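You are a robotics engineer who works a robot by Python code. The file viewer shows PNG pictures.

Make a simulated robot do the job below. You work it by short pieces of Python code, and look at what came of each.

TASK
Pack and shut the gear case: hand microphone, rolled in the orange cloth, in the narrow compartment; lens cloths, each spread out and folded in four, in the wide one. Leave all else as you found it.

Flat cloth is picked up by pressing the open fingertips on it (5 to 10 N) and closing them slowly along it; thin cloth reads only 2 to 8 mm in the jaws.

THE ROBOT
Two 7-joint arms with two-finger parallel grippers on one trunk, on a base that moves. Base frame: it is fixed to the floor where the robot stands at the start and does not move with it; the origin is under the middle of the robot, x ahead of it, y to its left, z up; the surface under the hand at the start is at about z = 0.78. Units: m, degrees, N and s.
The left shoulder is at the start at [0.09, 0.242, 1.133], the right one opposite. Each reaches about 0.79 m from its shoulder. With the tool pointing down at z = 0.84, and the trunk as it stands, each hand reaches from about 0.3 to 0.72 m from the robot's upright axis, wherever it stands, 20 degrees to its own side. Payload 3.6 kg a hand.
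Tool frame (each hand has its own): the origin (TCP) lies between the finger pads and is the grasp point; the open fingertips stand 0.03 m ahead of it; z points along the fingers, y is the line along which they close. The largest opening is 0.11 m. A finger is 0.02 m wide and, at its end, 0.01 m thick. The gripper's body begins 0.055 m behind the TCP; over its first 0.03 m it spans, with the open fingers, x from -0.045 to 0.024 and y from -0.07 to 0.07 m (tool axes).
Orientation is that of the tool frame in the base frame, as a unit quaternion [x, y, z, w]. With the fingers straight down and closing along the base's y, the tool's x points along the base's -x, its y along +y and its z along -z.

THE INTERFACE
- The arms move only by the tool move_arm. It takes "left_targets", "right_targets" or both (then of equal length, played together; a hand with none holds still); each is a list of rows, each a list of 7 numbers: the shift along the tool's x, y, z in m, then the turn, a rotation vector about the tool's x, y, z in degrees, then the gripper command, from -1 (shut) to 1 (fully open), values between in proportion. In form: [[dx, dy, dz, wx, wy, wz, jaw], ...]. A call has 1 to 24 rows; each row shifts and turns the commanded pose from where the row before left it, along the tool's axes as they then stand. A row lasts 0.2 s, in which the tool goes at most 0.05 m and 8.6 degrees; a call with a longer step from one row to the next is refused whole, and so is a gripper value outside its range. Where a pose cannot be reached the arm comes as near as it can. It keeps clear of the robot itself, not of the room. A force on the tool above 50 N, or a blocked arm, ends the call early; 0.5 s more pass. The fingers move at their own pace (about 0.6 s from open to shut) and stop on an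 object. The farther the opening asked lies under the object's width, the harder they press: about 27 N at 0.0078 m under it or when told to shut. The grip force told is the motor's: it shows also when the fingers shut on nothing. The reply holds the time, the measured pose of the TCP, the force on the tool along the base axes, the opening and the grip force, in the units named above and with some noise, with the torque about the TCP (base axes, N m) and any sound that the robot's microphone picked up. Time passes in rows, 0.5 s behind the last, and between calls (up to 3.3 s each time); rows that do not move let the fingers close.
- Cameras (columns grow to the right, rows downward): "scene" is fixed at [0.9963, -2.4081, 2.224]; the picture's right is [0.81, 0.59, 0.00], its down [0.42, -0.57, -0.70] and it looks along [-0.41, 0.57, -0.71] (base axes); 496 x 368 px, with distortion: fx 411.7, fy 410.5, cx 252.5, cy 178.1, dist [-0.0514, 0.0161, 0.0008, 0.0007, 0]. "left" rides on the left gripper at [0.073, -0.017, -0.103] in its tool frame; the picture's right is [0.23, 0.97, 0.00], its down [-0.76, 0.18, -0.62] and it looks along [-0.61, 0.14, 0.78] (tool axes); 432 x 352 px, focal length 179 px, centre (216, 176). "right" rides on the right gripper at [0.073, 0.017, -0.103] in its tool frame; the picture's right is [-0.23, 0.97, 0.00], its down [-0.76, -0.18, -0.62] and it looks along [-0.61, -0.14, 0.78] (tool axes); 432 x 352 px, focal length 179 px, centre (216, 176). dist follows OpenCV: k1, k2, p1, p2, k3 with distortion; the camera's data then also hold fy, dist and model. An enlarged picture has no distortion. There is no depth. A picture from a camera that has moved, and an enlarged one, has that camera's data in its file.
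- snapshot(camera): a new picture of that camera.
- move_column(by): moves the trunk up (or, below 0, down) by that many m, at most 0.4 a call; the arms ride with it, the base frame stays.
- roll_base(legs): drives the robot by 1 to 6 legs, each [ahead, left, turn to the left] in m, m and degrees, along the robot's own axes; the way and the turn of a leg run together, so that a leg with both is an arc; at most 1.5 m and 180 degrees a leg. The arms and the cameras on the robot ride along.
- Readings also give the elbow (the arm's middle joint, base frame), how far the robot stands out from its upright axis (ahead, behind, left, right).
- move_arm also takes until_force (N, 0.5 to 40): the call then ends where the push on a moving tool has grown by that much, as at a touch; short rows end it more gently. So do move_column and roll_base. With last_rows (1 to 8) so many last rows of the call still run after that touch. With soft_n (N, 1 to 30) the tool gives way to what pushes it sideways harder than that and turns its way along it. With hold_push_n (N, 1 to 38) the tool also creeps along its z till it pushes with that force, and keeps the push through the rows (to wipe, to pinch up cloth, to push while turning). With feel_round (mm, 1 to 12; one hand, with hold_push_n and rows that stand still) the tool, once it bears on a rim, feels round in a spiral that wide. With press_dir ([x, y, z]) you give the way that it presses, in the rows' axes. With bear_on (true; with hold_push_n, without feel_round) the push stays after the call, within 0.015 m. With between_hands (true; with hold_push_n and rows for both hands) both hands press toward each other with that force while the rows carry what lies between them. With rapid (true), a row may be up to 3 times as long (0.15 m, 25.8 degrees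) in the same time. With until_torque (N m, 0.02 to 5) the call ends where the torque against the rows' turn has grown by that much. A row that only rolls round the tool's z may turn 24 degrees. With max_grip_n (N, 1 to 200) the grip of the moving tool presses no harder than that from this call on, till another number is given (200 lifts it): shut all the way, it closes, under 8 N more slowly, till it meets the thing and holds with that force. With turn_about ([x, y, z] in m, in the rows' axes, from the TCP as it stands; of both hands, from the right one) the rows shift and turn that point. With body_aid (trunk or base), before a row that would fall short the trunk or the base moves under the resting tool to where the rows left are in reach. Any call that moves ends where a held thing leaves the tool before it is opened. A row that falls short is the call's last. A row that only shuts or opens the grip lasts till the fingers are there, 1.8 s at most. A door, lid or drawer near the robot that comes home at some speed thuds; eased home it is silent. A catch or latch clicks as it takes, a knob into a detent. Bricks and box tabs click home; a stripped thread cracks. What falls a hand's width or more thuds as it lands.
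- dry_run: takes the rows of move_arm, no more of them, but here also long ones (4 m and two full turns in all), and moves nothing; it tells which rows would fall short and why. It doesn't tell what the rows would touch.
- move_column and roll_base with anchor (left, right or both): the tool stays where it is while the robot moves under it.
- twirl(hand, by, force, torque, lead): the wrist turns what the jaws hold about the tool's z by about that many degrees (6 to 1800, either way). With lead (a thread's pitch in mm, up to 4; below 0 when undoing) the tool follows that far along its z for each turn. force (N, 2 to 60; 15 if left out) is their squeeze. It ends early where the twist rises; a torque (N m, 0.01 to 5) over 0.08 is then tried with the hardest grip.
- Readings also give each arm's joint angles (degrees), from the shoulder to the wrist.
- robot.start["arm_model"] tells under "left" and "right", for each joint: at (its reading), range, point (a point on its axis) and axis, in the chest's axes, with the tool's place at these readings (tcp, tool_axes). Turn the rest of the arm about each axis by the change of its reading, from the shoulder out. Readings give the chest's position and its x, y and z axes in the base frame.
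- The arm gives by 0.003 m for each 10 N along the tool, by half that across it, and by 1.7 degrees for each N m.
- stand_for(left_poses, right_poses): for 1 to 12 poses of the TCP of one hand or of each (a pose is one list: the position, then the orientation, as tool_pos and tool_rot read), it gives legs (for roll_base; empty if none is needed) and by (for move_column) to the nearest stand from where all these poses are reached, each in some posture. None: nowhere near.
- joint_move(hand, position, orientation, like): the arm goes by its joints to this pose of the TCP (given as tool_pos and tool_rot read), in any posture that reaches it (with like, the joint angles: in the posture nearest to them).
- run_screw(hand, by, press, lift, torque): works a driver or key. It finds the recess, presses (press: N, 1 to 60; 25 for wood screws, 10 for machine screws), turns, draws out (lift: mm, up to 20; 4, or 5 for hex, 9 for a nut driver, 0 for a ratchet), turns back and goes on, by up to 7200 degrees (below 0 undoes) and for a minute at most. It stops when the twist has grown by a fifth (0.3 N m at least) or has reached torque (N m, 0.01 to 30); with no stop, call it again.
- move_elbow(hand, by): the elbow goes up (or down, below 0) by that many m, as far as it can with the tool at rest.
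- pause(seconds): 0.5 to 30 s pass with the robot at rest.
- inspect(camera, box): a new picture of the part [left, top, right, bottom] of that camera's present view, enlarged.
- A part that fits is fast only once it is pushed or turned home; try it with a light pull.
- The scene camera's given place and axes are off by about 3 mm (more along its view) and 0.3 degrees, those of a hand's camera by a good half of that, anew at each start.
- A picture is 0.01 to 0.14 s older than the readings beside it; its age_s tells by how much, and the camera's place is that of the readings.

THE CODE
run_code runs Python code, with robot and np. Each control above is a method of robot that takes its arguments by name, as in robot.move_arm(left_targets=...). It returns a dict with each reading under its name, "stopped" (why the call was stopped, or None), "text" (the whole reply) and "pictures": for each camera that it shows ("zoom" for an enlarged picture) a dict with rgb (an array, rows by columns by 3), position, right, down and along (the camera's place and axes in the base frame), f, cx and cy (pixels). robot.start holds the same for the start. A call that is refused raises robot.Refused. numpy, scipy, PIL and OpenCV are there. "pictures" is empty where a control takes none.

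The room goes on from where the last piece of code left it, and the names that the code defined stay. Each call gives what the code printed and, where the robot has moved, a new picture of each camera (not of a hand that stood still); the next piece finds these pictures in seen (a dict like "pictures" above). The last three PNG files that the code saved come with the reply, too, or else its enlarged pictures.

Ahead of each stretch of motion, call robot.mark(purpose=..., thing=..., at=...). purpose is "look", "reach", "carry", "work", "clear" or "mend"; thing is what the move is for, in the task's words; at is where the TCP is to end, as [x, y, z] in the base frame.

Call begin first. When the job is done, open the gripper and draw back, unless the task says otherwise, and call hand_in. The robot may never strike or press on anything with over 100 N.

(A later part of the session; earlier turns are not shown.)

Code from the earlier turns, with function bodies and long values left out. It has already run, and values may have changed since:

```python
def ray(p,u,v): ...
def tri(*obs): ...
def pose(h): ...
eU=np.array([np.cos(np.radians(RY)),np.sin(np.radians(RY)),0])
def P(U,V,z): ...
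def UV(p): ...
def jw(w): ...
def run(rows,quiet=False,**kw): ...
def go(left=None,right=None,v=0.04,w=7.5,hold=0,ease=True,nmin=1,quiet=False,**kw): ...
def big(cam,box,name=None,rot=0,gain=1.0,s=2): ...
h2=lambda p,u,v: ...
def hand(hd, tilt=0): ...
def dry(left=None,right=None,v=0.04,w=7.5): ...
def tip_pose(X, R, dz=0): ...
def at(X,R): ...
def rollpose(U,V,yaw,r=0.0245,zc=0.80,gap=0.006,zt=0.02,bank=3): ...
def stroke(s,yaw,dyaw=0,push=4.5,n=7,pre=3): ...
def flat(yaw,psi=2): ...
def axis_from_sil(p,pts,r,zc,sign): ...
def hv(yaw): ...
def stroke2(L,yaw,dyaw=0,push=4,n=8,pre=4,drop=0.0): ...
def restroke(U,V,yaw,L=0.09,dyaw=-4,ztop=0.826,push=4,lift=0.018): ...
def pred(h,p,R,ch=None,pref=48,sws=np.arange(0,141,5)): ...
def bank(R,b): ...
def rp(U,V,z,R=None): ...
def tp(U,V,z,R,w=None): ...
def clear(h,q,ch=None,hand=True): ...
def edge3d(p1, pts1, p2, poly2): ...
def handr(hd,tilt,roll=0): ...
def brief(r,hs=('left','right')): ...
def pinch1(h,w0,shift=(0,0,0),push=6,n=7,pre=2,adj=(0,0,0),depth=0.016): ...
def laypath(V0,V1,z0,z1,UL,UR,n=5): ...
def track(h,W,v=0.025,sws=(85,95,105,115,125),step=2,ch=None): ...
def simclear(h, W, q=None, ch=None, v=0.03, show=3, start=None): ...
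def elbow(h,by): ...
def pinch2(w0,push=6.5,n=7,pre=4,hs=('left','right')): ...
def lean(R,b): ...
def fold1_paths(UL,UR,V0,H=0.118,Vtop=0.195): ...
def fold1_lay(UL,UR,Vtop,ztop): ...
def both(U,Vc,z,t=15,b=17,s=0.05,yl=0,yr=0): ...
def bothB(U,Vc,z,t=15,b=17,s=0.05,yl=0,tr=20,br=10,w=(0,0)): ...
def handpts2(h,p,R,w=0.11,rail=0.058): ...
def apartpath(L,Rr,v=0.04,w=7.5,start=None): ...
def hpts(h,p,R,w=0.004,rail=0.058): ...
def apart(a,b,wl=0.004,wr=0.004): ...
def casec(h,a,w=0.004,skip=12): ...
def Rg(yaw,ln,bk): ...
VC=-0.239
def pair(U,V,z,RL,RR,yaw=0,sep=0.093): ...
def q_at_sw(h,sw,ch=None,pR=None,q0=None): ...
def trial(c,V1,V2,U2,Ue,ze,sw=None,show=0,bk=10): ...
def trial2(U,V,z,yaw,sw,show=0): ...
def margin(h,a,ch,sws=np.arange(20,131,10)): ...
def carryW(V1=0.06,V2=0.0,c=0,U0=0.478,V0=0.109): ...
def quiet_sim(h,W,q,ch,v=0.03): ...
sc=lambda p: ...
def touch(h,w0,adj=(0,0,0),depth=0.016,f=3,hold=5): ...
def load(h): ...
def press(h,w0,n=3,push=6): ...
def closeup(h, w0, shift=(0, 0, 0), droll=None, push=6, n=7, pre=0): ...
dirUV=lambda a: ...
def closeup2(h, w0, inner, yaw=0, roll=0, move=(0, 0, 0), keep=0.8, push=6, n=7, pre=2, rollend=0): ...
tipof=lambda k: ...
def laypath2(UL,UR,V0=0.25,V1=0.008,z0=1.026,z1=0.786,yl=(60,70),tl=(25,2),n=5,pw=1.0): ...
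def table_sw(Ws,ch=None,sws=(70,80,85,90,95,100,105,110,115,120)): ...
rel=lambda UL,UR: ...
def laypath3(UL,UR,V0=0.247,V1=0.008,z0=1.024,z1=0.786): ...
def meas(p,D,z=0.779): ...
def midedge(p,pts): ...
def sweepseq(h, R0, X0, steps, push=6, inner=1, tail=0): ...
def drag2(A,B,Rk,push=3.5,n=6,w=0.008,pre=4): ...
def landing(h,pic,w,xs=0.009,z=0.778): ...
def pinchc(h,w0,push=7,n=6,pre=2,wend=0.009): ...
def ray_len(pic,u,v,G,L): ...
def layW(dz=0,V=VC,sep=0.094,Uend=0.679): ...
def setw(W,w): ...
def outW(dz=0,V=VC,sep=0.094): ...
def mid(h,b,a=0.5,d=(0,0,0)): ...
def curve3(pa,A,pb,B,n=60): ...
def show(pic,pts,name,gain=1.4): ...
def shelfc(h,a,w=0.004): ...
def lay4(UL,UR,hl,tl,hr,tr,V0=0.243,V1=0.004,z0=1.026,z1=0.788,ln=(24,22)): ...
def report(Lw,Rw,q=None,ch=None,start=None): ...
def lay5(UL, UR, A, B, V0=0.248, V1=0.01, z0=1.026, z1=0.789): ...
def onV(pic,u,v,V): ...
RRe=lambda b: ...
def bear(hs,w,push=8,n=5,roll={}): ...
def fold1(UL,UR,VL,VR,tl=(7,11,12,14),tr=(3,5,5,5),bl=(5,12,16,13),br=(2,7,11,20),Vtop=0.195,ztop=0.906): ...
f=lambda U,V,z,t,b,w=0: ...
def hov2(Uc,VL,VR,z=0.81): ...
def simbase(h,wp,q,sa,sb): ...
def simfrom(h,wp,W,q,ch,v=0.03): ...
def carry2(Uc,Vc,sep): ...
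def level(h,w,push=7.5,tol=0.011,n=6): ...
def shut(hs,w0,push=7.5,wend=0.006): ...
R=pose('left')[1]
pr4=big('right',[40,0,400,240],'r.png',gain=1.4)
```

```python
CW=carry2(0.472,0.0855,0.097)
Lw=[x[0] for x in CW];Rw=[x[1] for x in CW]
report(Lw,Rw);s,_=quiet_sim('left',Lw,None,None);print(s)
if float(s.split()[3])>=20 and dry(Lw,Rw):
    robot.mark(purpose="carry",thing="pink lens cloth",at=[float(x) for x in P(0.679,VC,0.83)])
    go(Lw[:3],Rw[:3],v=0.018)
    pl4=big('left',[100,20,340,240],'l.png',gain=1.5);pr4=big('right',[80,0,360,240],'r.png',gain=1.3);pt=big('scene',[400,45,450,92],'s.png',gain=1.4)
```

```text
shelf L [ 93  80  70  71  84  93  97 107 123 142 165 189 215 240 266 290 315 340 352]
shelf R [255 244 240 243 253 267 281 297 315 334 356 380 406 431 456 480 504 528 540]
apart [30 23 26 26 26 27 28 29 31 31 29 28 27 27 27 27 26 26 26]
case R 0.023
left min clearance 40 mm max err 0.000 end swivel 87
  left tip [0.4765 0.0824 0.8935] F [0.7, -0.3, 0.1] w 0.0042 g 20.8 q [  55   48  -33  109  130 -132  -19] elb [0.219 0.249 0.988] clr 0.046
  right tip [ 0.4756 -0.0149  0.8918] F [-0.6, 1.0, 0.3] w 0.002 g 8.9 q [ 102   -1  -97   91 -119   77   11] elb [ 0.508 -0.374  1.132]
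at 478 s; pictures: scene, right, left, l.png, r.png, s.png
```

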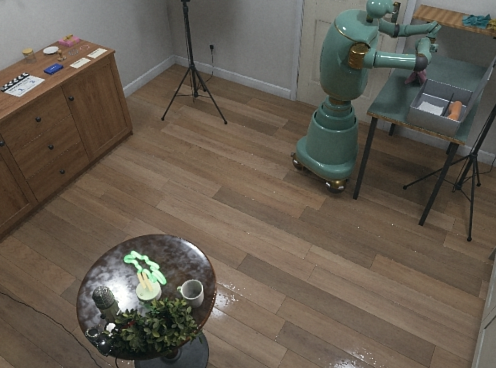

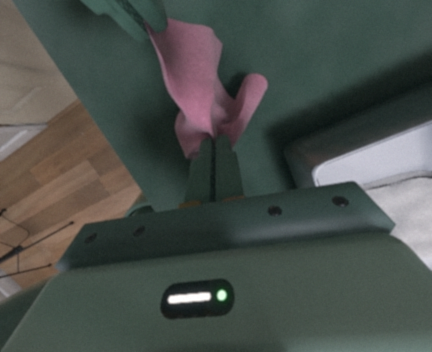

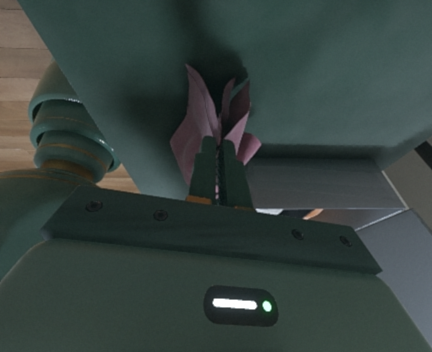

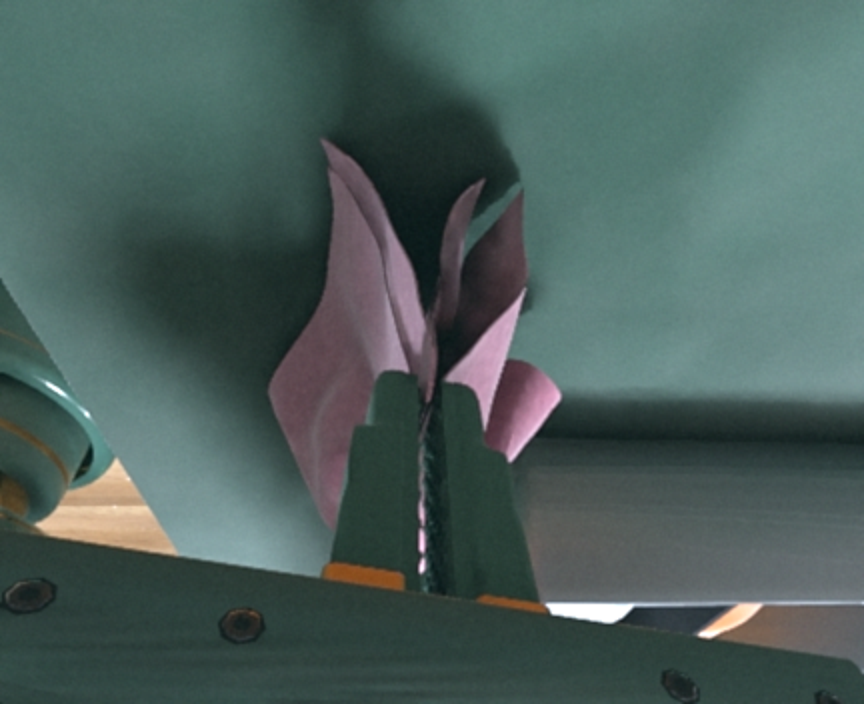

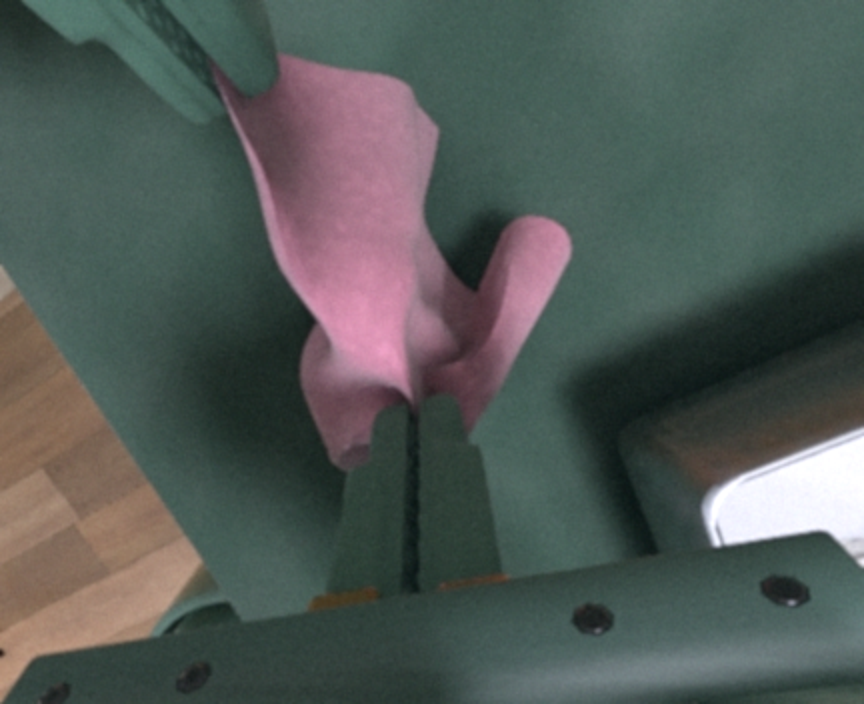

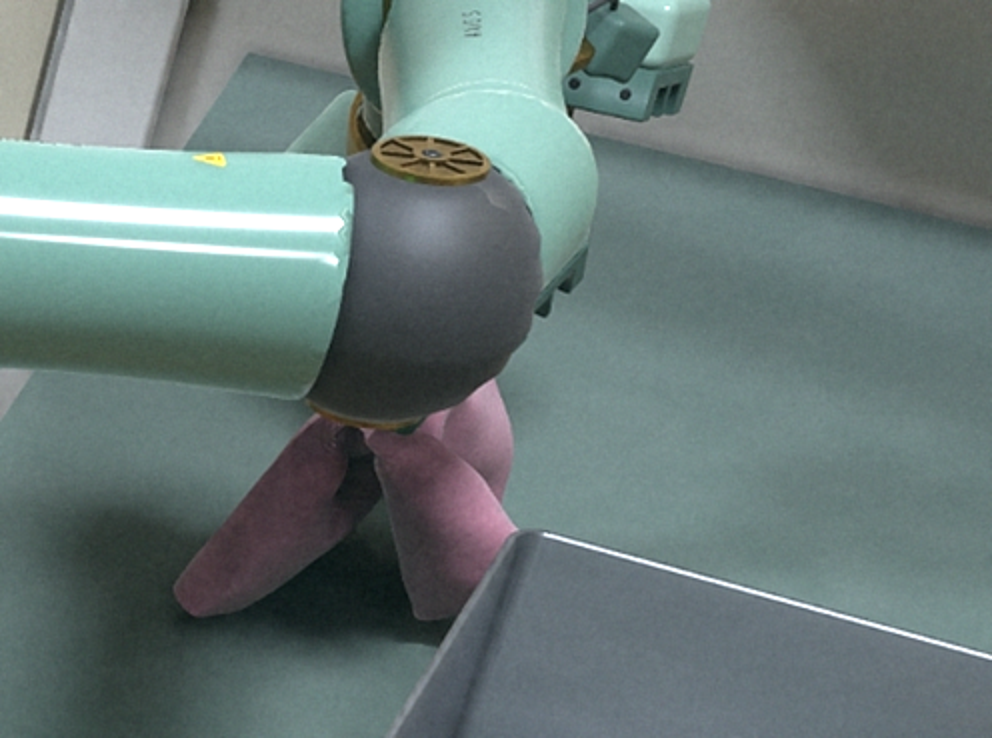

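```python
go(Lw[3:5],Rw[3:5],v=0.025)
pl4=big('left',[120,20,320,220],'l.png',gain=1.5);pr4=big('right',[100,0,320,220],'r.png',gain=1.3);pt=big('scene',[400,60,445,105],'s.png',gain=1.4)
```

```text
left tip [ 0.481  -0.1133  0.9745] F [1.0, -1.9, 0.4] w 0.0039 g 20.0 q [  80   25  -55  120  128 -134   10] elb [0.348 0.167 1.039] clr 0.083
  right tip [ 0.4812 -0.2095  0.9747] F [-0.6, 1.7, 0.1] w 0.002 g 9.5 q [ 114   34  -92  130 -120   86   24] elb [ 0.507 -0.561  1.19 ]
at 480 s; pictures: scene, right, left, l.png, r.png, s.png
```

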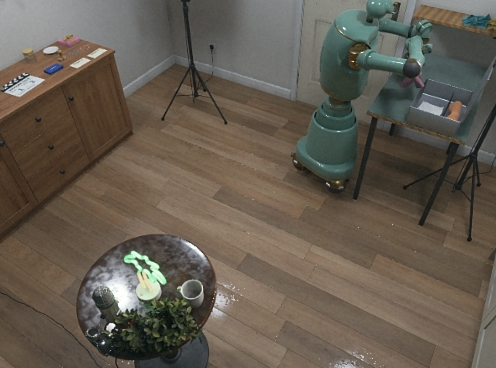

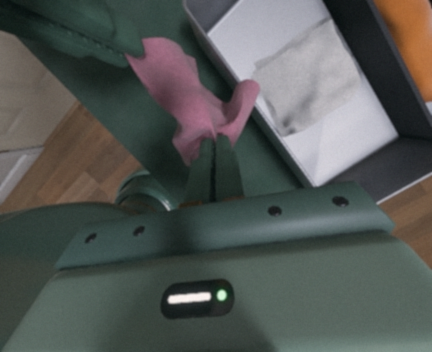

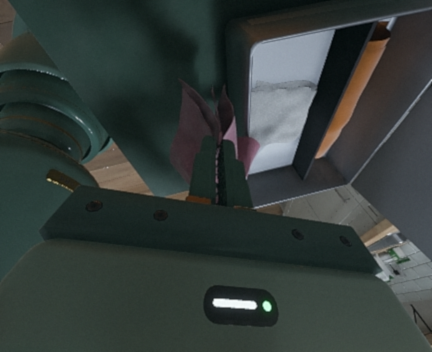

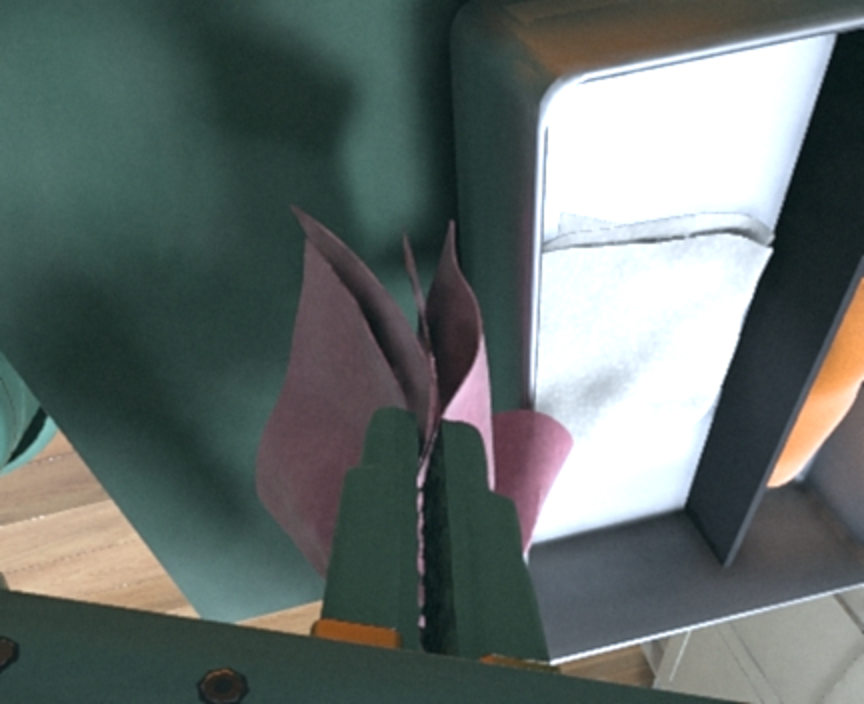

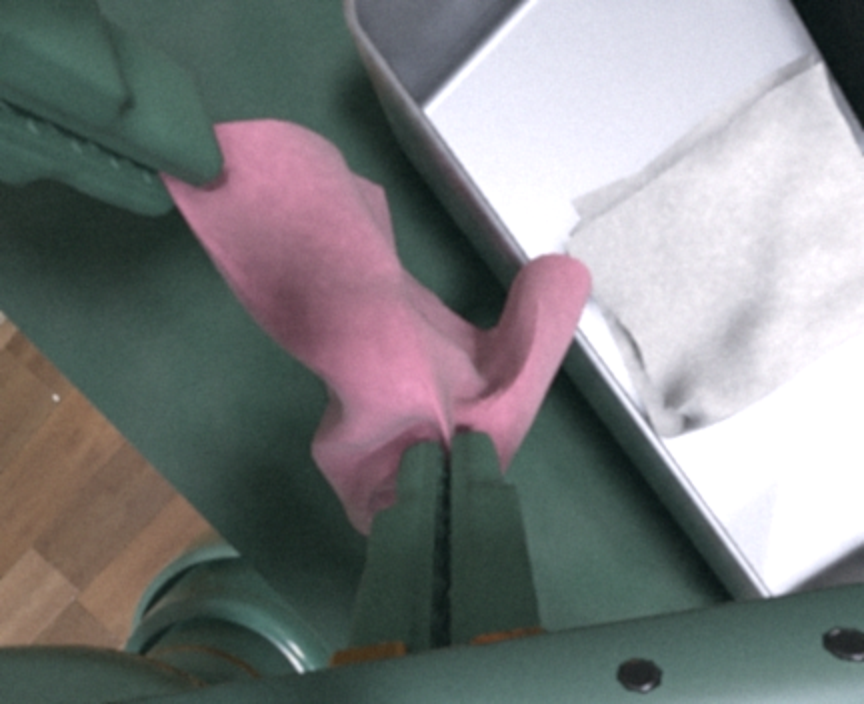

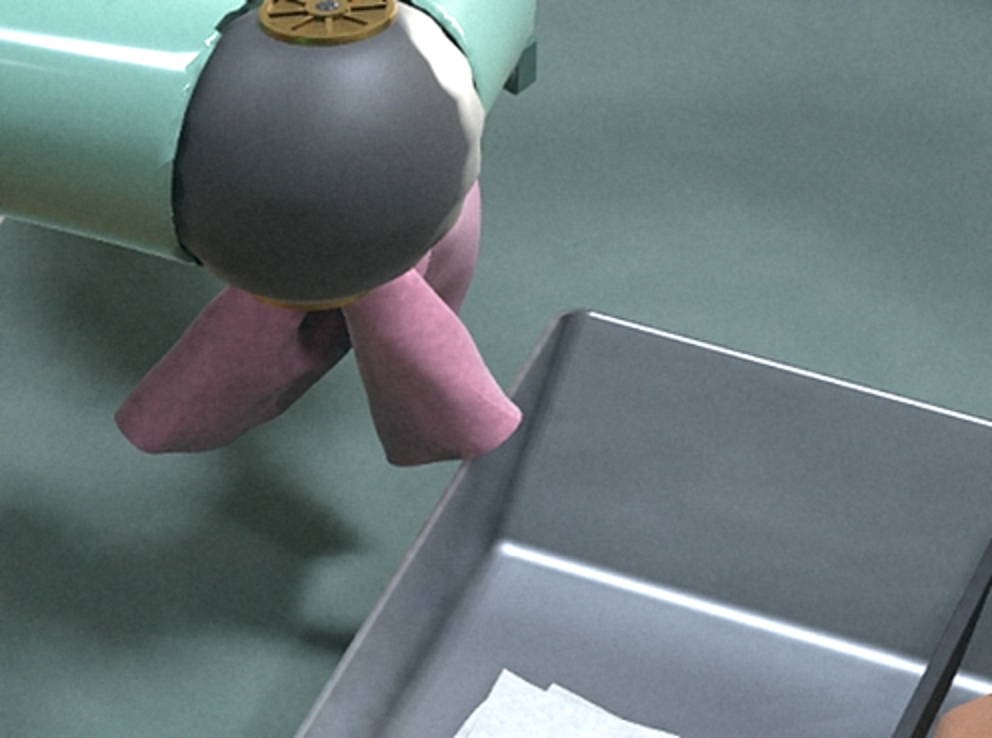

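```python
GL=tipof(pose('left'));GR=tipof(pose('right'))
for n,o in {'flute':[(pr4,575,262),(pt,521,415),(pl4,568,432)],'far open top':[(pr4,383,188),(pl4,452,220)],'near spine':[(pt,118,420),(pr4,365,530)]}.items():
    X,e=tri(*[h2(*x) for x in o]);print(n,np.round(UV(X),3),e)
print('far spine',ray_len(pt,390,462,GR,0.125),'near spine',ray_len(pt,140,450,GR,0.125),'near open',ray_len(pl4,293,207,GL,0.125),'far open',ray_len(pl4,452,220,GL,0.125),ray_len(pl4,406,235,GL,0.125))
pr5=big('right',[170,70,280,170],'r2.png',gain=1.5)
```

```text
flute [ 0.548 -0.187  0.904] [0.0003, 0.0004, 0.0002]
far open top [ 0.515 -0.113  0.864] [0.0002, 0.0002]
near spine [ 0.414 -0.211  0.873] [0.0007, 0.0007]
far spine [array([ 0.525, -0.324,  0.952]), array([ 0.507, -0.167,  0.86 ])] near spine [array([ 0.441, -0.318,  0.927]), array([ 0.425, -0.211,  0.863])] near open [array([ 0.469, -0.022,  1.059]), array([ 0.462, -0.103,  0.851])] far open [array([ 0.476, -0.023,  1.061]), array([ 0.517, -0.117,  0.855])] [array([ 0.473, -0.023,  1.061]), array([ 0.5  , -0.121,  0.851])]
at 480 s; pictures: r2.png
```

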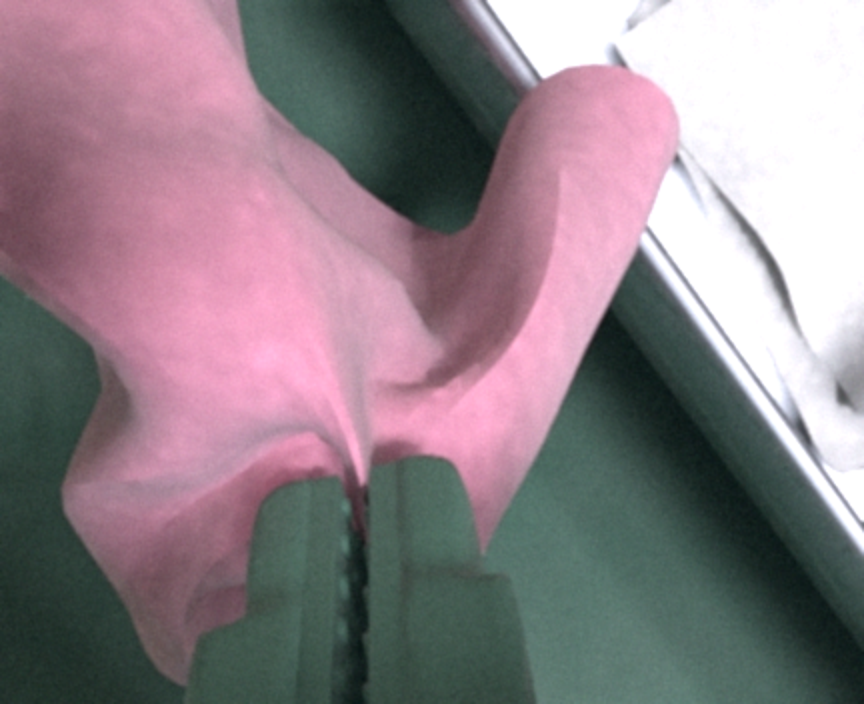

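```python
for U_,z_ in((0.58,0.897),(0.617,0.858),(0.645,0.83),(0.679,0.806)):
    print(U_,z_)
    for hl,hr in((70,60),(80,85),(90,95),(95,105),(100,115)):
        best=None
        for ll in(-4,-8,-12,-16):
            for lr in(14,18,22,26):
                for bk in(4,10):
                    a,b=pair(U_,VC,z_,Rg(hl,ll,bk),Rg(hr,lr,bk),0,0.095)
                    d=(casec('left',a),casec('right',b));
                    if best is not None and min(d)<=best[0]: continue
                    ap=apart(a,b);sc_=min(min(d),ap-0.004)
                    if best is None or sc_>best[0]: best=(sc_,ll,lr,bk,np.round(d,3),round(ap,3))
        print('   ',hl,hr,best[1:])
```

```text
0.58 0.897
    70 60 (-16, 26, 4, array([0.077, 0.066]), np.float64(0.049))
    80 85 (-16, 26, 10, array([0.075, 0.06 ]), np.float64(0.033))
    90 95 (-16, 26, 10, array([0.077, 0.057]), np.float64(0.034))
    95 105 (-16, 26, 4, array([0.083, 0.058]), np.float64(0.032))
    100 115 (-16, 26, 10, array([0.079, 0.051]), np.float64(0.029))
0.617 0.858
    70 60 (-12, 26, 4, array([0.049, 0.037]), np.float64(0.042))
    80 85 (-16, 26, 4, array([0.044, 0.028]), np.float64(0.033))
    90 95 (-16, 26, 4, array([0.044, 0.03 ]), np.float64(0.034))
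    95 105 (-16, 26, 10, array([0.036, 0.028]), np.float64(0.032))
    100 115 (-16, 26, 10, array([0.037, 0.03 ]), np.float64(0.029))
0.645 0.83
    70 60 (-12, 22, 4, array([0.04 , 0.027]), np.float64(0.033))
    80 85 (-16, 26, 10, array([0.029, 0.024]), np.float64(0.033))
    90 95 (-16, 26, 4, array([0.031, 0.023]), np.float64(0.034))
    95 105 (-16, 26, 4, array([0.031, 0.02 ]), np.float64(0.032))
    100 115 (-16, 26, 4, array([0.031, 0.02 ]), np.float64(0.029))
0.679 0.806
    70 60 (-4, 18, 4, array([0.033, 0.023]), np.float64(0.023))
    80 85 (-8, 26, 10, array([0.02 , 0.014]), np.float64(0.019))
    90 95 (-8, 26, 4, array([0.023, 0.012]), np.float64(0.019))
    95 105 (-12, 22, 4, array([0.015, 0.019]), np.float64(0.014))
    100 115 (-8, 26, 4, array([0.025, 0.009]), np.float64(0.016))
at 480 s; pictures: none, as the robot has not moved
```

```python
sep=0.0945
W=[pair(0.468,-0.215,0.965,Rg(72,-13,8),Rg(63,19,8),0,sep),pair(0.47,VC-0.008,0.94,Rg(76,-14,6),Rg(72,22,6),0,sep),pair(0.53,VC-0.008,0.925,Rg(84,-16,6),Rg(90,26,6),0,sep),pair(0.582,VC,0.899,Rg(92,-16,6),Rg(104,26,6),0,sep)]
Lw=[x[0] for x in W];Rw=[x[1] for x in W]
report(Lw,Rw);simclear('left',Lw);simclear('right',Rw);print(dry(Lw,Rw,v=0.025))
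```

```text
shelf L [287 311 332 354 359 359 358 358 357 356]
shelf R [477 499 520 545 551 553 557 553 547 544]
apart [27 26 27 29 23 26 32 32 34 32]
case R 0.058
   0 [ 0.47 -0.12  1.  ] err0.000 sw81 clr91 [  81   24  -56  120  128 -134   13] [0.36 0.16 1.04]
   3 [ 0.47 -0.19  0.97] err0.000 sw84 clr151 [  79   13  -63  115  121 -130   22] [0.38 0.1  1.02]
   6 [ 0.54 -0.19  0.95] err0.000 sw72 clr183 [  74    8  -57   97  111 -129   14] [0.38 0.07 1.  ]
   8 [ 0.58 -0.18  0.93] err0.000 sw67 clr200 [  72    5  -54   87  105 -126    9] [0.38 0.06 0.99]
left min clearance 91 mm max err 0.000 end swivel 67
   0 [ 0.47 -0.23  1.  ] err0.000 sw117 clr547 [ 114   37  -92  132 -119   86   23] [ 0.5  -0.58  1.19]
   3 [ 0.47 -0.31  0.97] err0.000 sw102 clr626 [ 110   56  -96  141 -118   78    4] [ 0.46 -0.67  1.16]
   6 [ 0.54 -0.31  0.95] err0.000 sw97 clr637 [ 107   57  -99  127 -111   68  -30] [ 0.46 -0.67  1.14]
   8 [ 0.58 -0.3   0.93] err0.000 sw98 clr630 [ 105   53 -101  117 -109   65  -46] [ 0.47 -0.65  1.14]
right min clearance 547 mm max err 0.000 end swivel 98
True
at 480 s; pictures: scene
```

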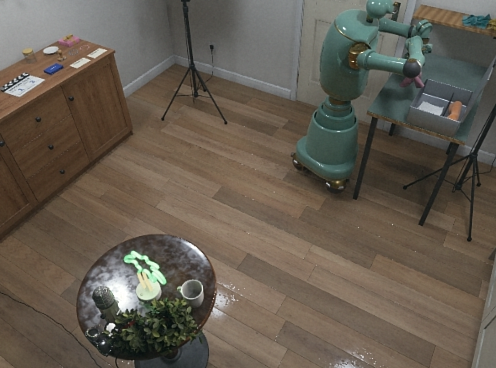

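```python
go(Lw,Rw,v=0.016)
pl4=big('left',[60,60,300,240],'l.png',gain=1.5);pr4=big('right',[60,20,300,240],'r.png',gain=1.3);pt=big('scene',[403,78,443,115],'s.png',gain=1.4)
```

```text
left tip [ 0.5824 -0.1906  0.8988] F [0.2, -1.4, 0.5] w 0.0042 g 20.9 q [  72    5  -54   88  105 -126    9] elb [0.376 0.062 0.993] clr 0.197
  right tip [ 0.5826 -0.2862  0.9004] F [-0.2, 1.7, 0.0] w 0.002 g 9.8 q [ 104   53 -100  117 -110   66  -46] elb [ 0.47  -0.653  1.136]
at 485 s; pictures: scene, right, left, l.png, r.png, s.png
```

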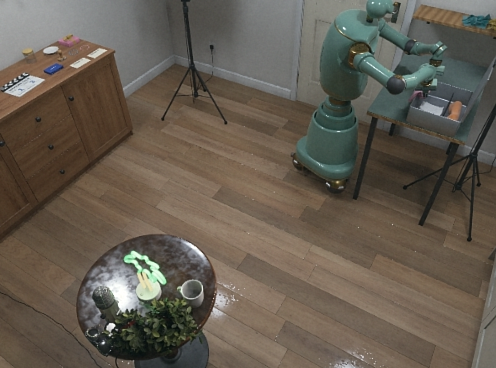

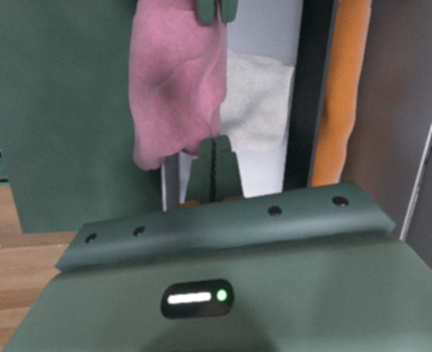

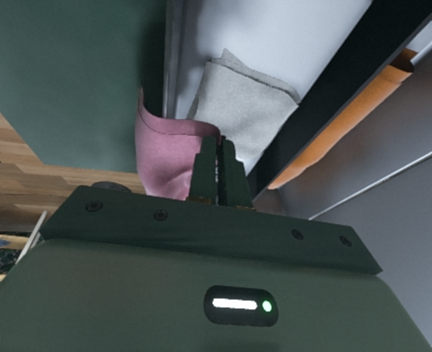

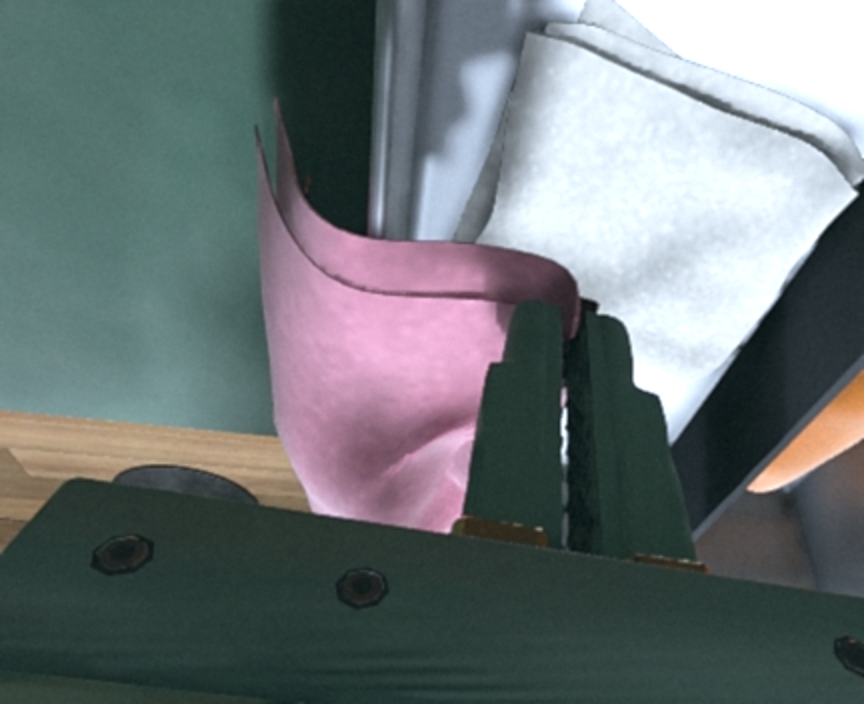

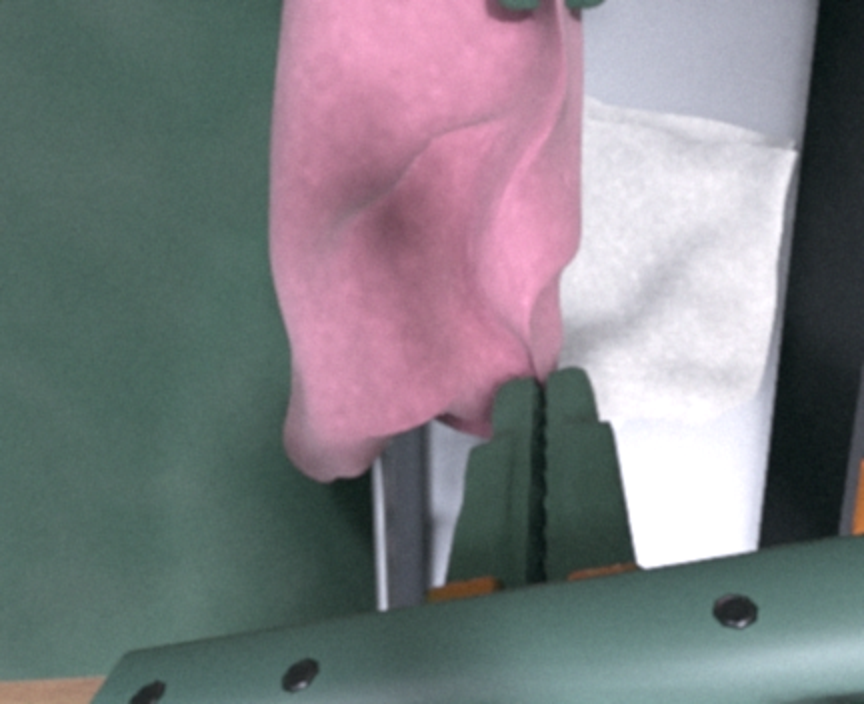

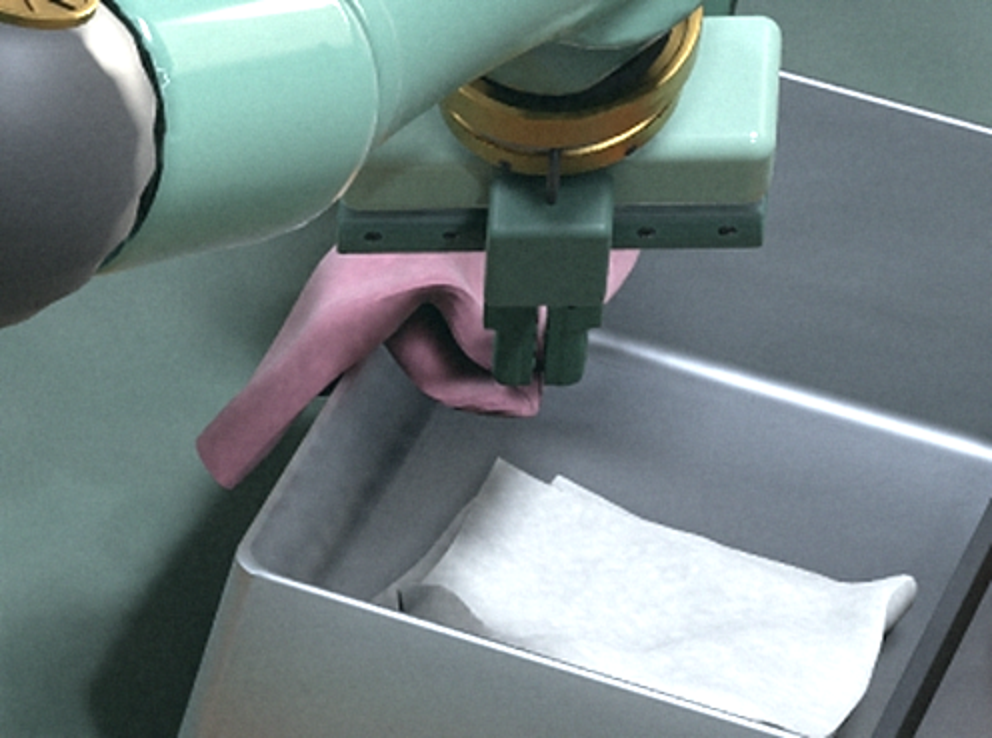

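```python
def onU(pic,u,v,U):
    o,d=ray(pic,u/2,v/2);t=(U-o@eU)/(d@eU);return UV(o+d*t)
meas(pt,{'low spine at rim':(392,345,0.889),'top spine':(350,365,0.895)})
X,e=tri(h2(pt,215,470),h2(pr4,325,470));print('top spine end',np.round(UV(X),3),e)
X,e=tri(h2(pt,470,410),h2(pr4,490,436));print('low spine',np.round(UV(X),3),e)
pt2=big('scene',[408,88,428,106],'s.png',gain=1.9);pr5=big('right',[120,110,220,190],'r2.png',gain=1.7)
```

```text
low spine at rim [ 0.541 -0.286  0.889];  top spine [ 0.534 -0.313  0.895];
top spine end [ 0.509 -0.312  0.848] [0.0024, 0.0024]
low spine [ 0.568 -0.296  0.881] [0.0002, 0.0002]
at 485 s; pictures: s.png, r2.png
```

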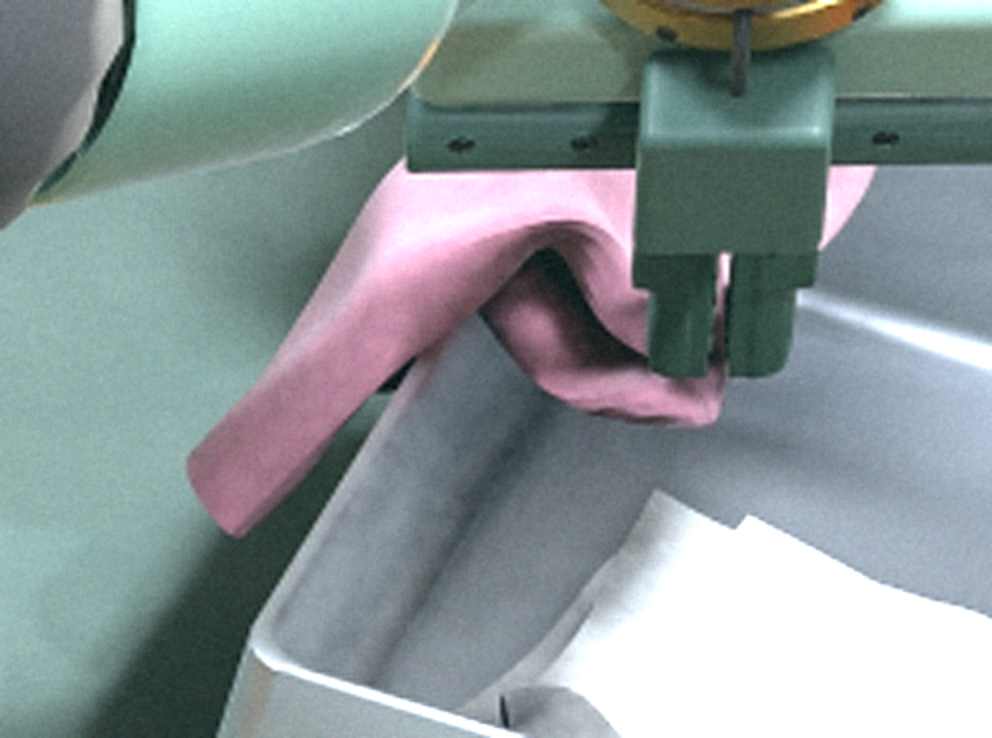

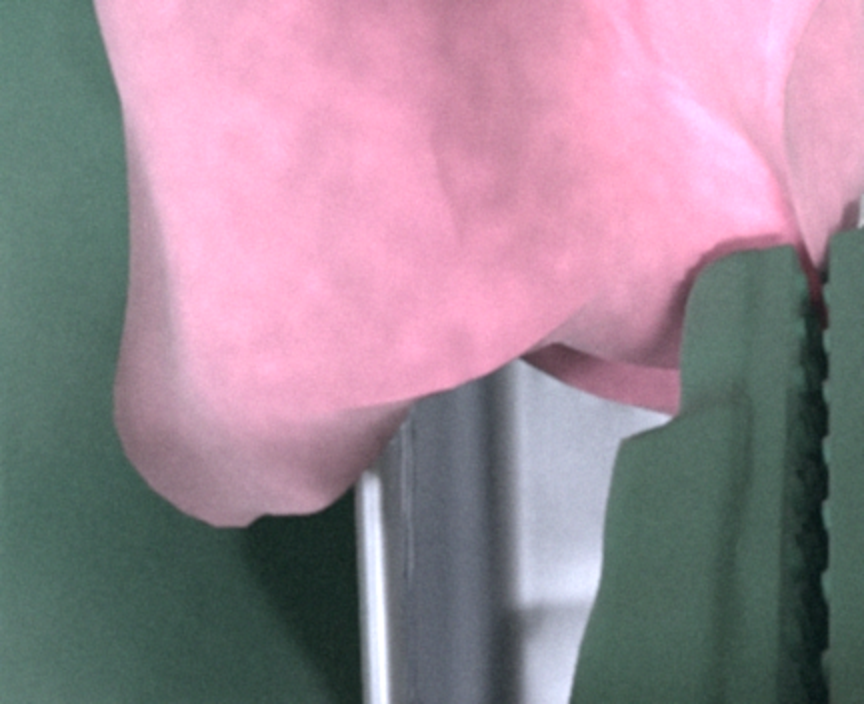

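```python
W=[pair(0.586,VC+0.02,0.895,Rg(94,-16,6),Rg(108,26,6),0,sep),pair(0.602,VC+0.04,0.888,Rg(95,-16,6),Rg(110,26,6),0,sep)]
Lw=[x[0] for x in W];Rw=[x[1] for x in W]
print([(round(casec('left',a),3),round(casec('right',b),3),round(apart(a,b),3)) for a,b in W])
if dry(Lw,Rw):
    go(Lw,Rw,v=0.01)
    pr4=big('right',[60,20,300,240],'r.png',gain=1.3);pt=big('scene',[408,82,438,109],'s.png',gain=1.7);pl4=big('left',[60,60,300,240],'l.png',gain=1.5)
```

```text
[(np.float64(0.079), np.float64(0.053), np.float64(0.031)), (np.float64(0.071), np.float64(0.05), np.float64(0.031))]
  left tip [ 0.6016 -0.1515  0.8882] F [-0.1, -1.6, 0.3] w 0.0042 g 20.2 q [  72    8  -52   84  104 -124    4] elb [0.372 0.078 0.991] clr 0.182
  right tip [ 0.6021 -0.2462  0.8873] F [-0.1, 1.3, 0.1] w 0.002 g 8.9 q [ 104   44 -101  109 -109   63  -50] elb [ 0.493 -0.614  1.133]
at 487 s; pictures: scene, right, left, r.png, s.png, l.png
```

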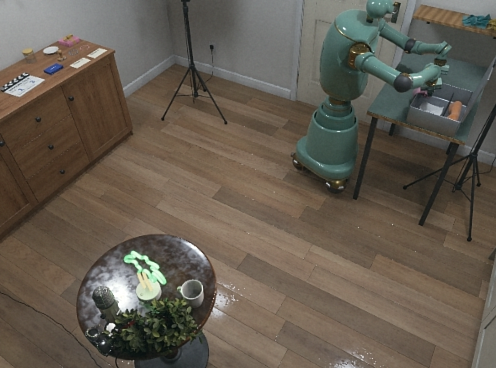

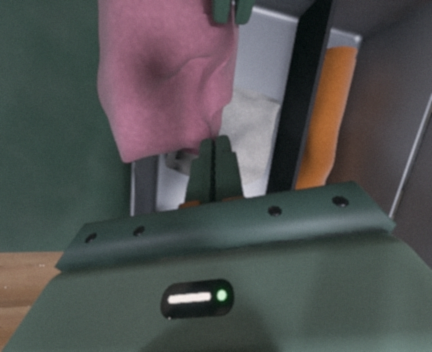

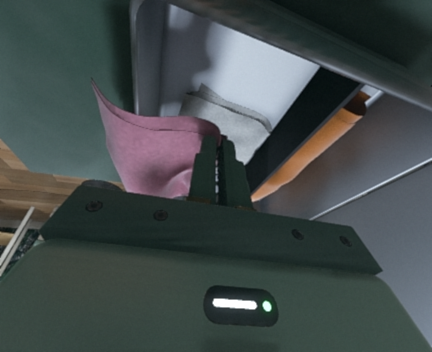

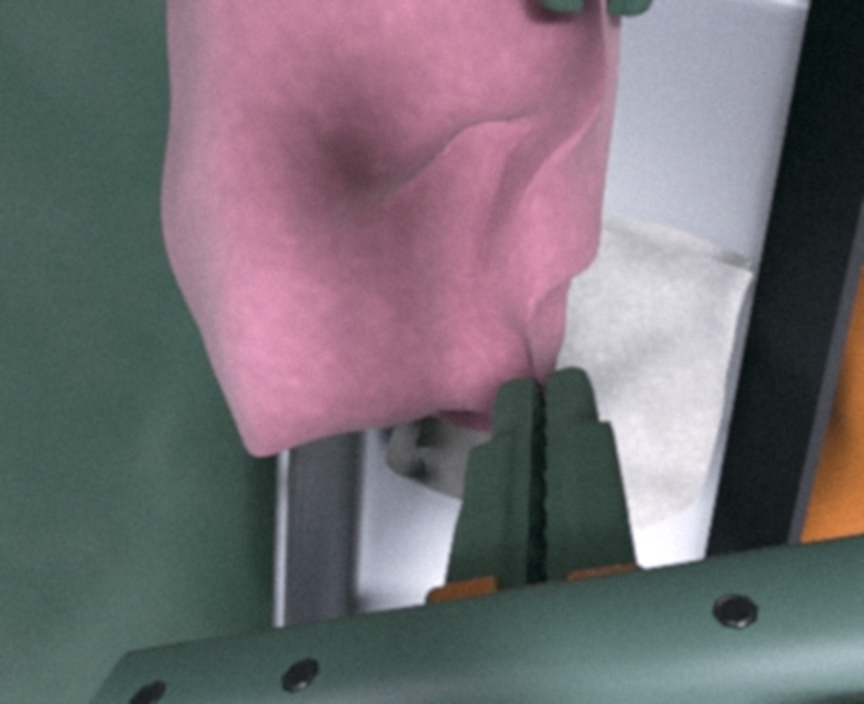

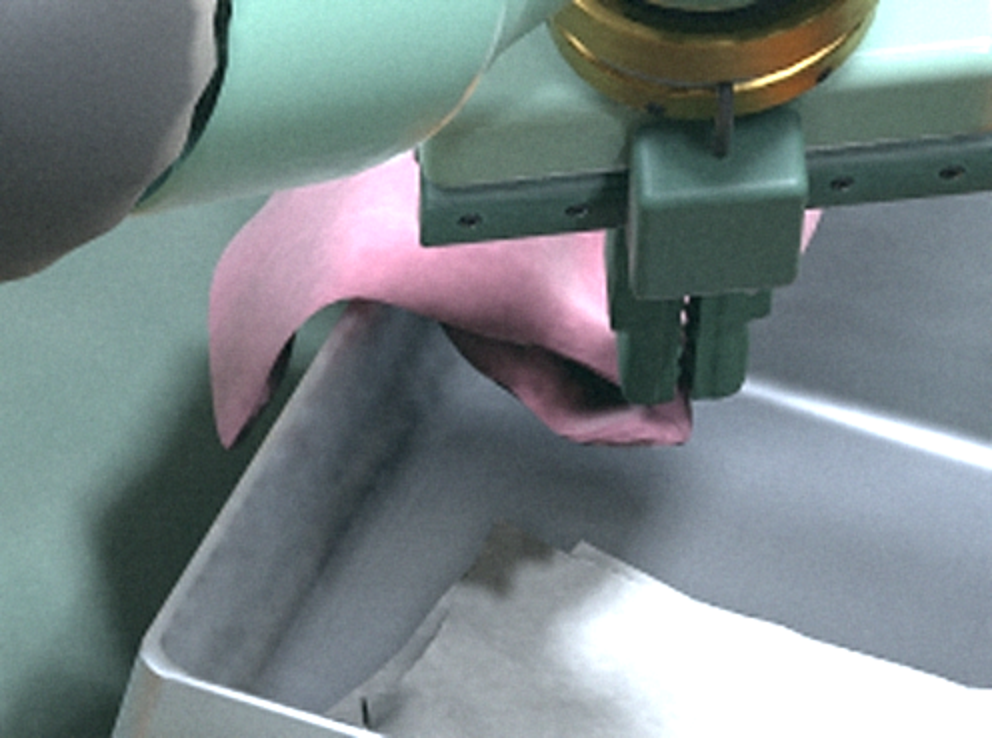

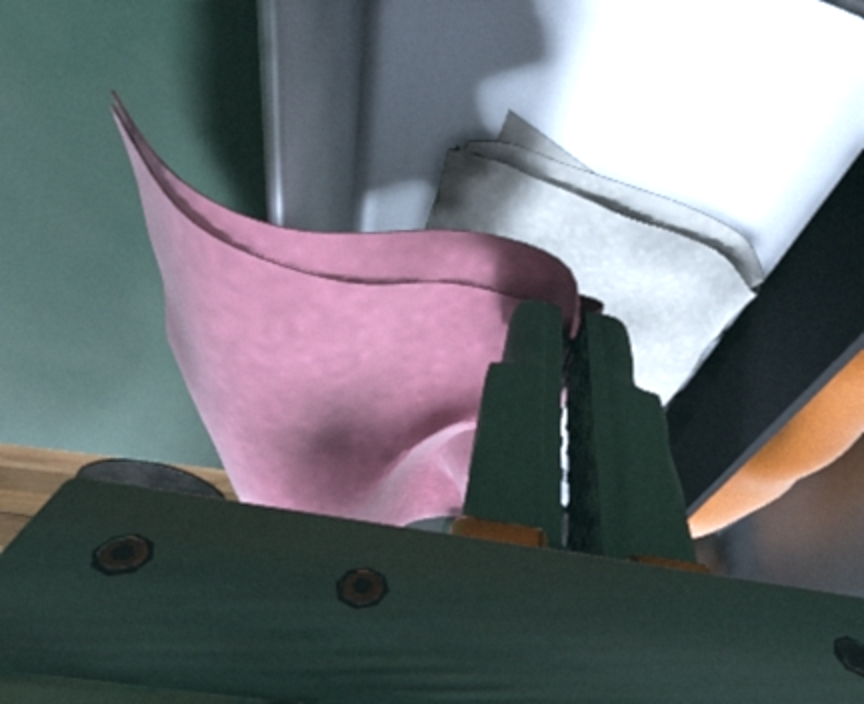

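```python
W=[pair(0.56,VC+0.04,0.925,Rg(88,-17,4),Rg(95,22,4),0,sep),pair(0.51,VC+0.06,0.965,Rg(78,-19,2),Rg(74,16,2),0,sep),pair(0.468,VC+0.09,0.985,Rg(72,-21,0),Rg(62,11,0),0,sep)]
Lw=[x[0] for x in W];Rw=[x[1] for x in W]
report(Lw,Rw);s,_=quiet_sim('left',Lw,None,None);print(s)
def shake(d,amps,**kw):
    rows={}
    for h in('left','right'):
        R=pose(h)[1];x=np.diff(np.r_[0,amps]);rows[h]=[[*map(float,R.inv().apply(np.array(d)*k)),0,0,0,-1] for k in x]
    return run(rows,**kw)
if apartpath(Lw,Rw)>0.02 and dry(Lw,Rw):
    robot.mark(purpose="mend",thing="pink lens cloth",at=[float(x) for x in P(0.468,VC+0.09,1.015)])
    go(Lw,Rw,v=0.025)
    pl4=big('left',[120,20,320,220],'l.png',gain=1.5);pr4=big('right',[100,0,320,220],'r.png',gain=1.3);pt=big('scene',[398,56,443,101],'s.png',gain=1.4)
```

```text
shelf L [317 314 309 302 292 282 269 254 246]
shelf R [502 499 496 490 479 468 455 440 432]
apart [28 28 24 22 18 19 27 21 20]
case R 0.056
left min clearance 70 mm max err 0.000 end swivel 71
apart [0.029 0.029 0.024 0.023 0.02  0.017 0.025 0.022 0.02 ]
at 487 s; pictures: none, as the robot has not moved
```

```python
W=[pair(0.56,VC+0.04,0.925,Rg(88,-17,4),Rg(95,25,4),0,sep),pair(0.51,VC+0.06,0.965,Rg(78,-19,2),Rg(74,19,2),0,sep),pair(0.468,VC+0.09,0.985,Rg(72,-21,0),Rg(62,12,0),0,sep)]
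Lw=[x[0] for x in W];Rw=[x[1] for x in W]
if apartpath(Lw,Rw)>0.02 and dry(Lw,Rw):
    robot.mark(purpose="mend",thing="pink lens cloth",at=[float(x) for x in P(0.468,VC+0.09,1.015)])
    go(Lw,Rw,v=0.025)
    pl4=big('left',[120,20,320,220],'l.png',gain=1.5);pr4=big('right',[100,0,320,220],'r.png',gain=1.3);pt=big('scene',[398,56,443,101],'s.png',gain=1.4)
```

```text
apart [0.031 0.034 0.032 0.03  0.027 0.025 0.029 0.026 0.023]
  left tip [ 0.4678 -0.1021  0.9856] F [0.4, 0.0, 0.4] w 0.0042 g 20.3 q [  78   29  -50  116  139 -131    8] elb [0.334 0.183 1.037] clr 0.068
  right tip [ 0.4678 -0.1957  0.9851] F [-0.3, 0.8, 0.4] w 0.002 g 9.7 q [ 116   27  -92  119 -106   92   16] elb [ 0.512 -0.527  1.204]
at 491 s; pictures: scene, right, left, l.png, r.png, s.png
```

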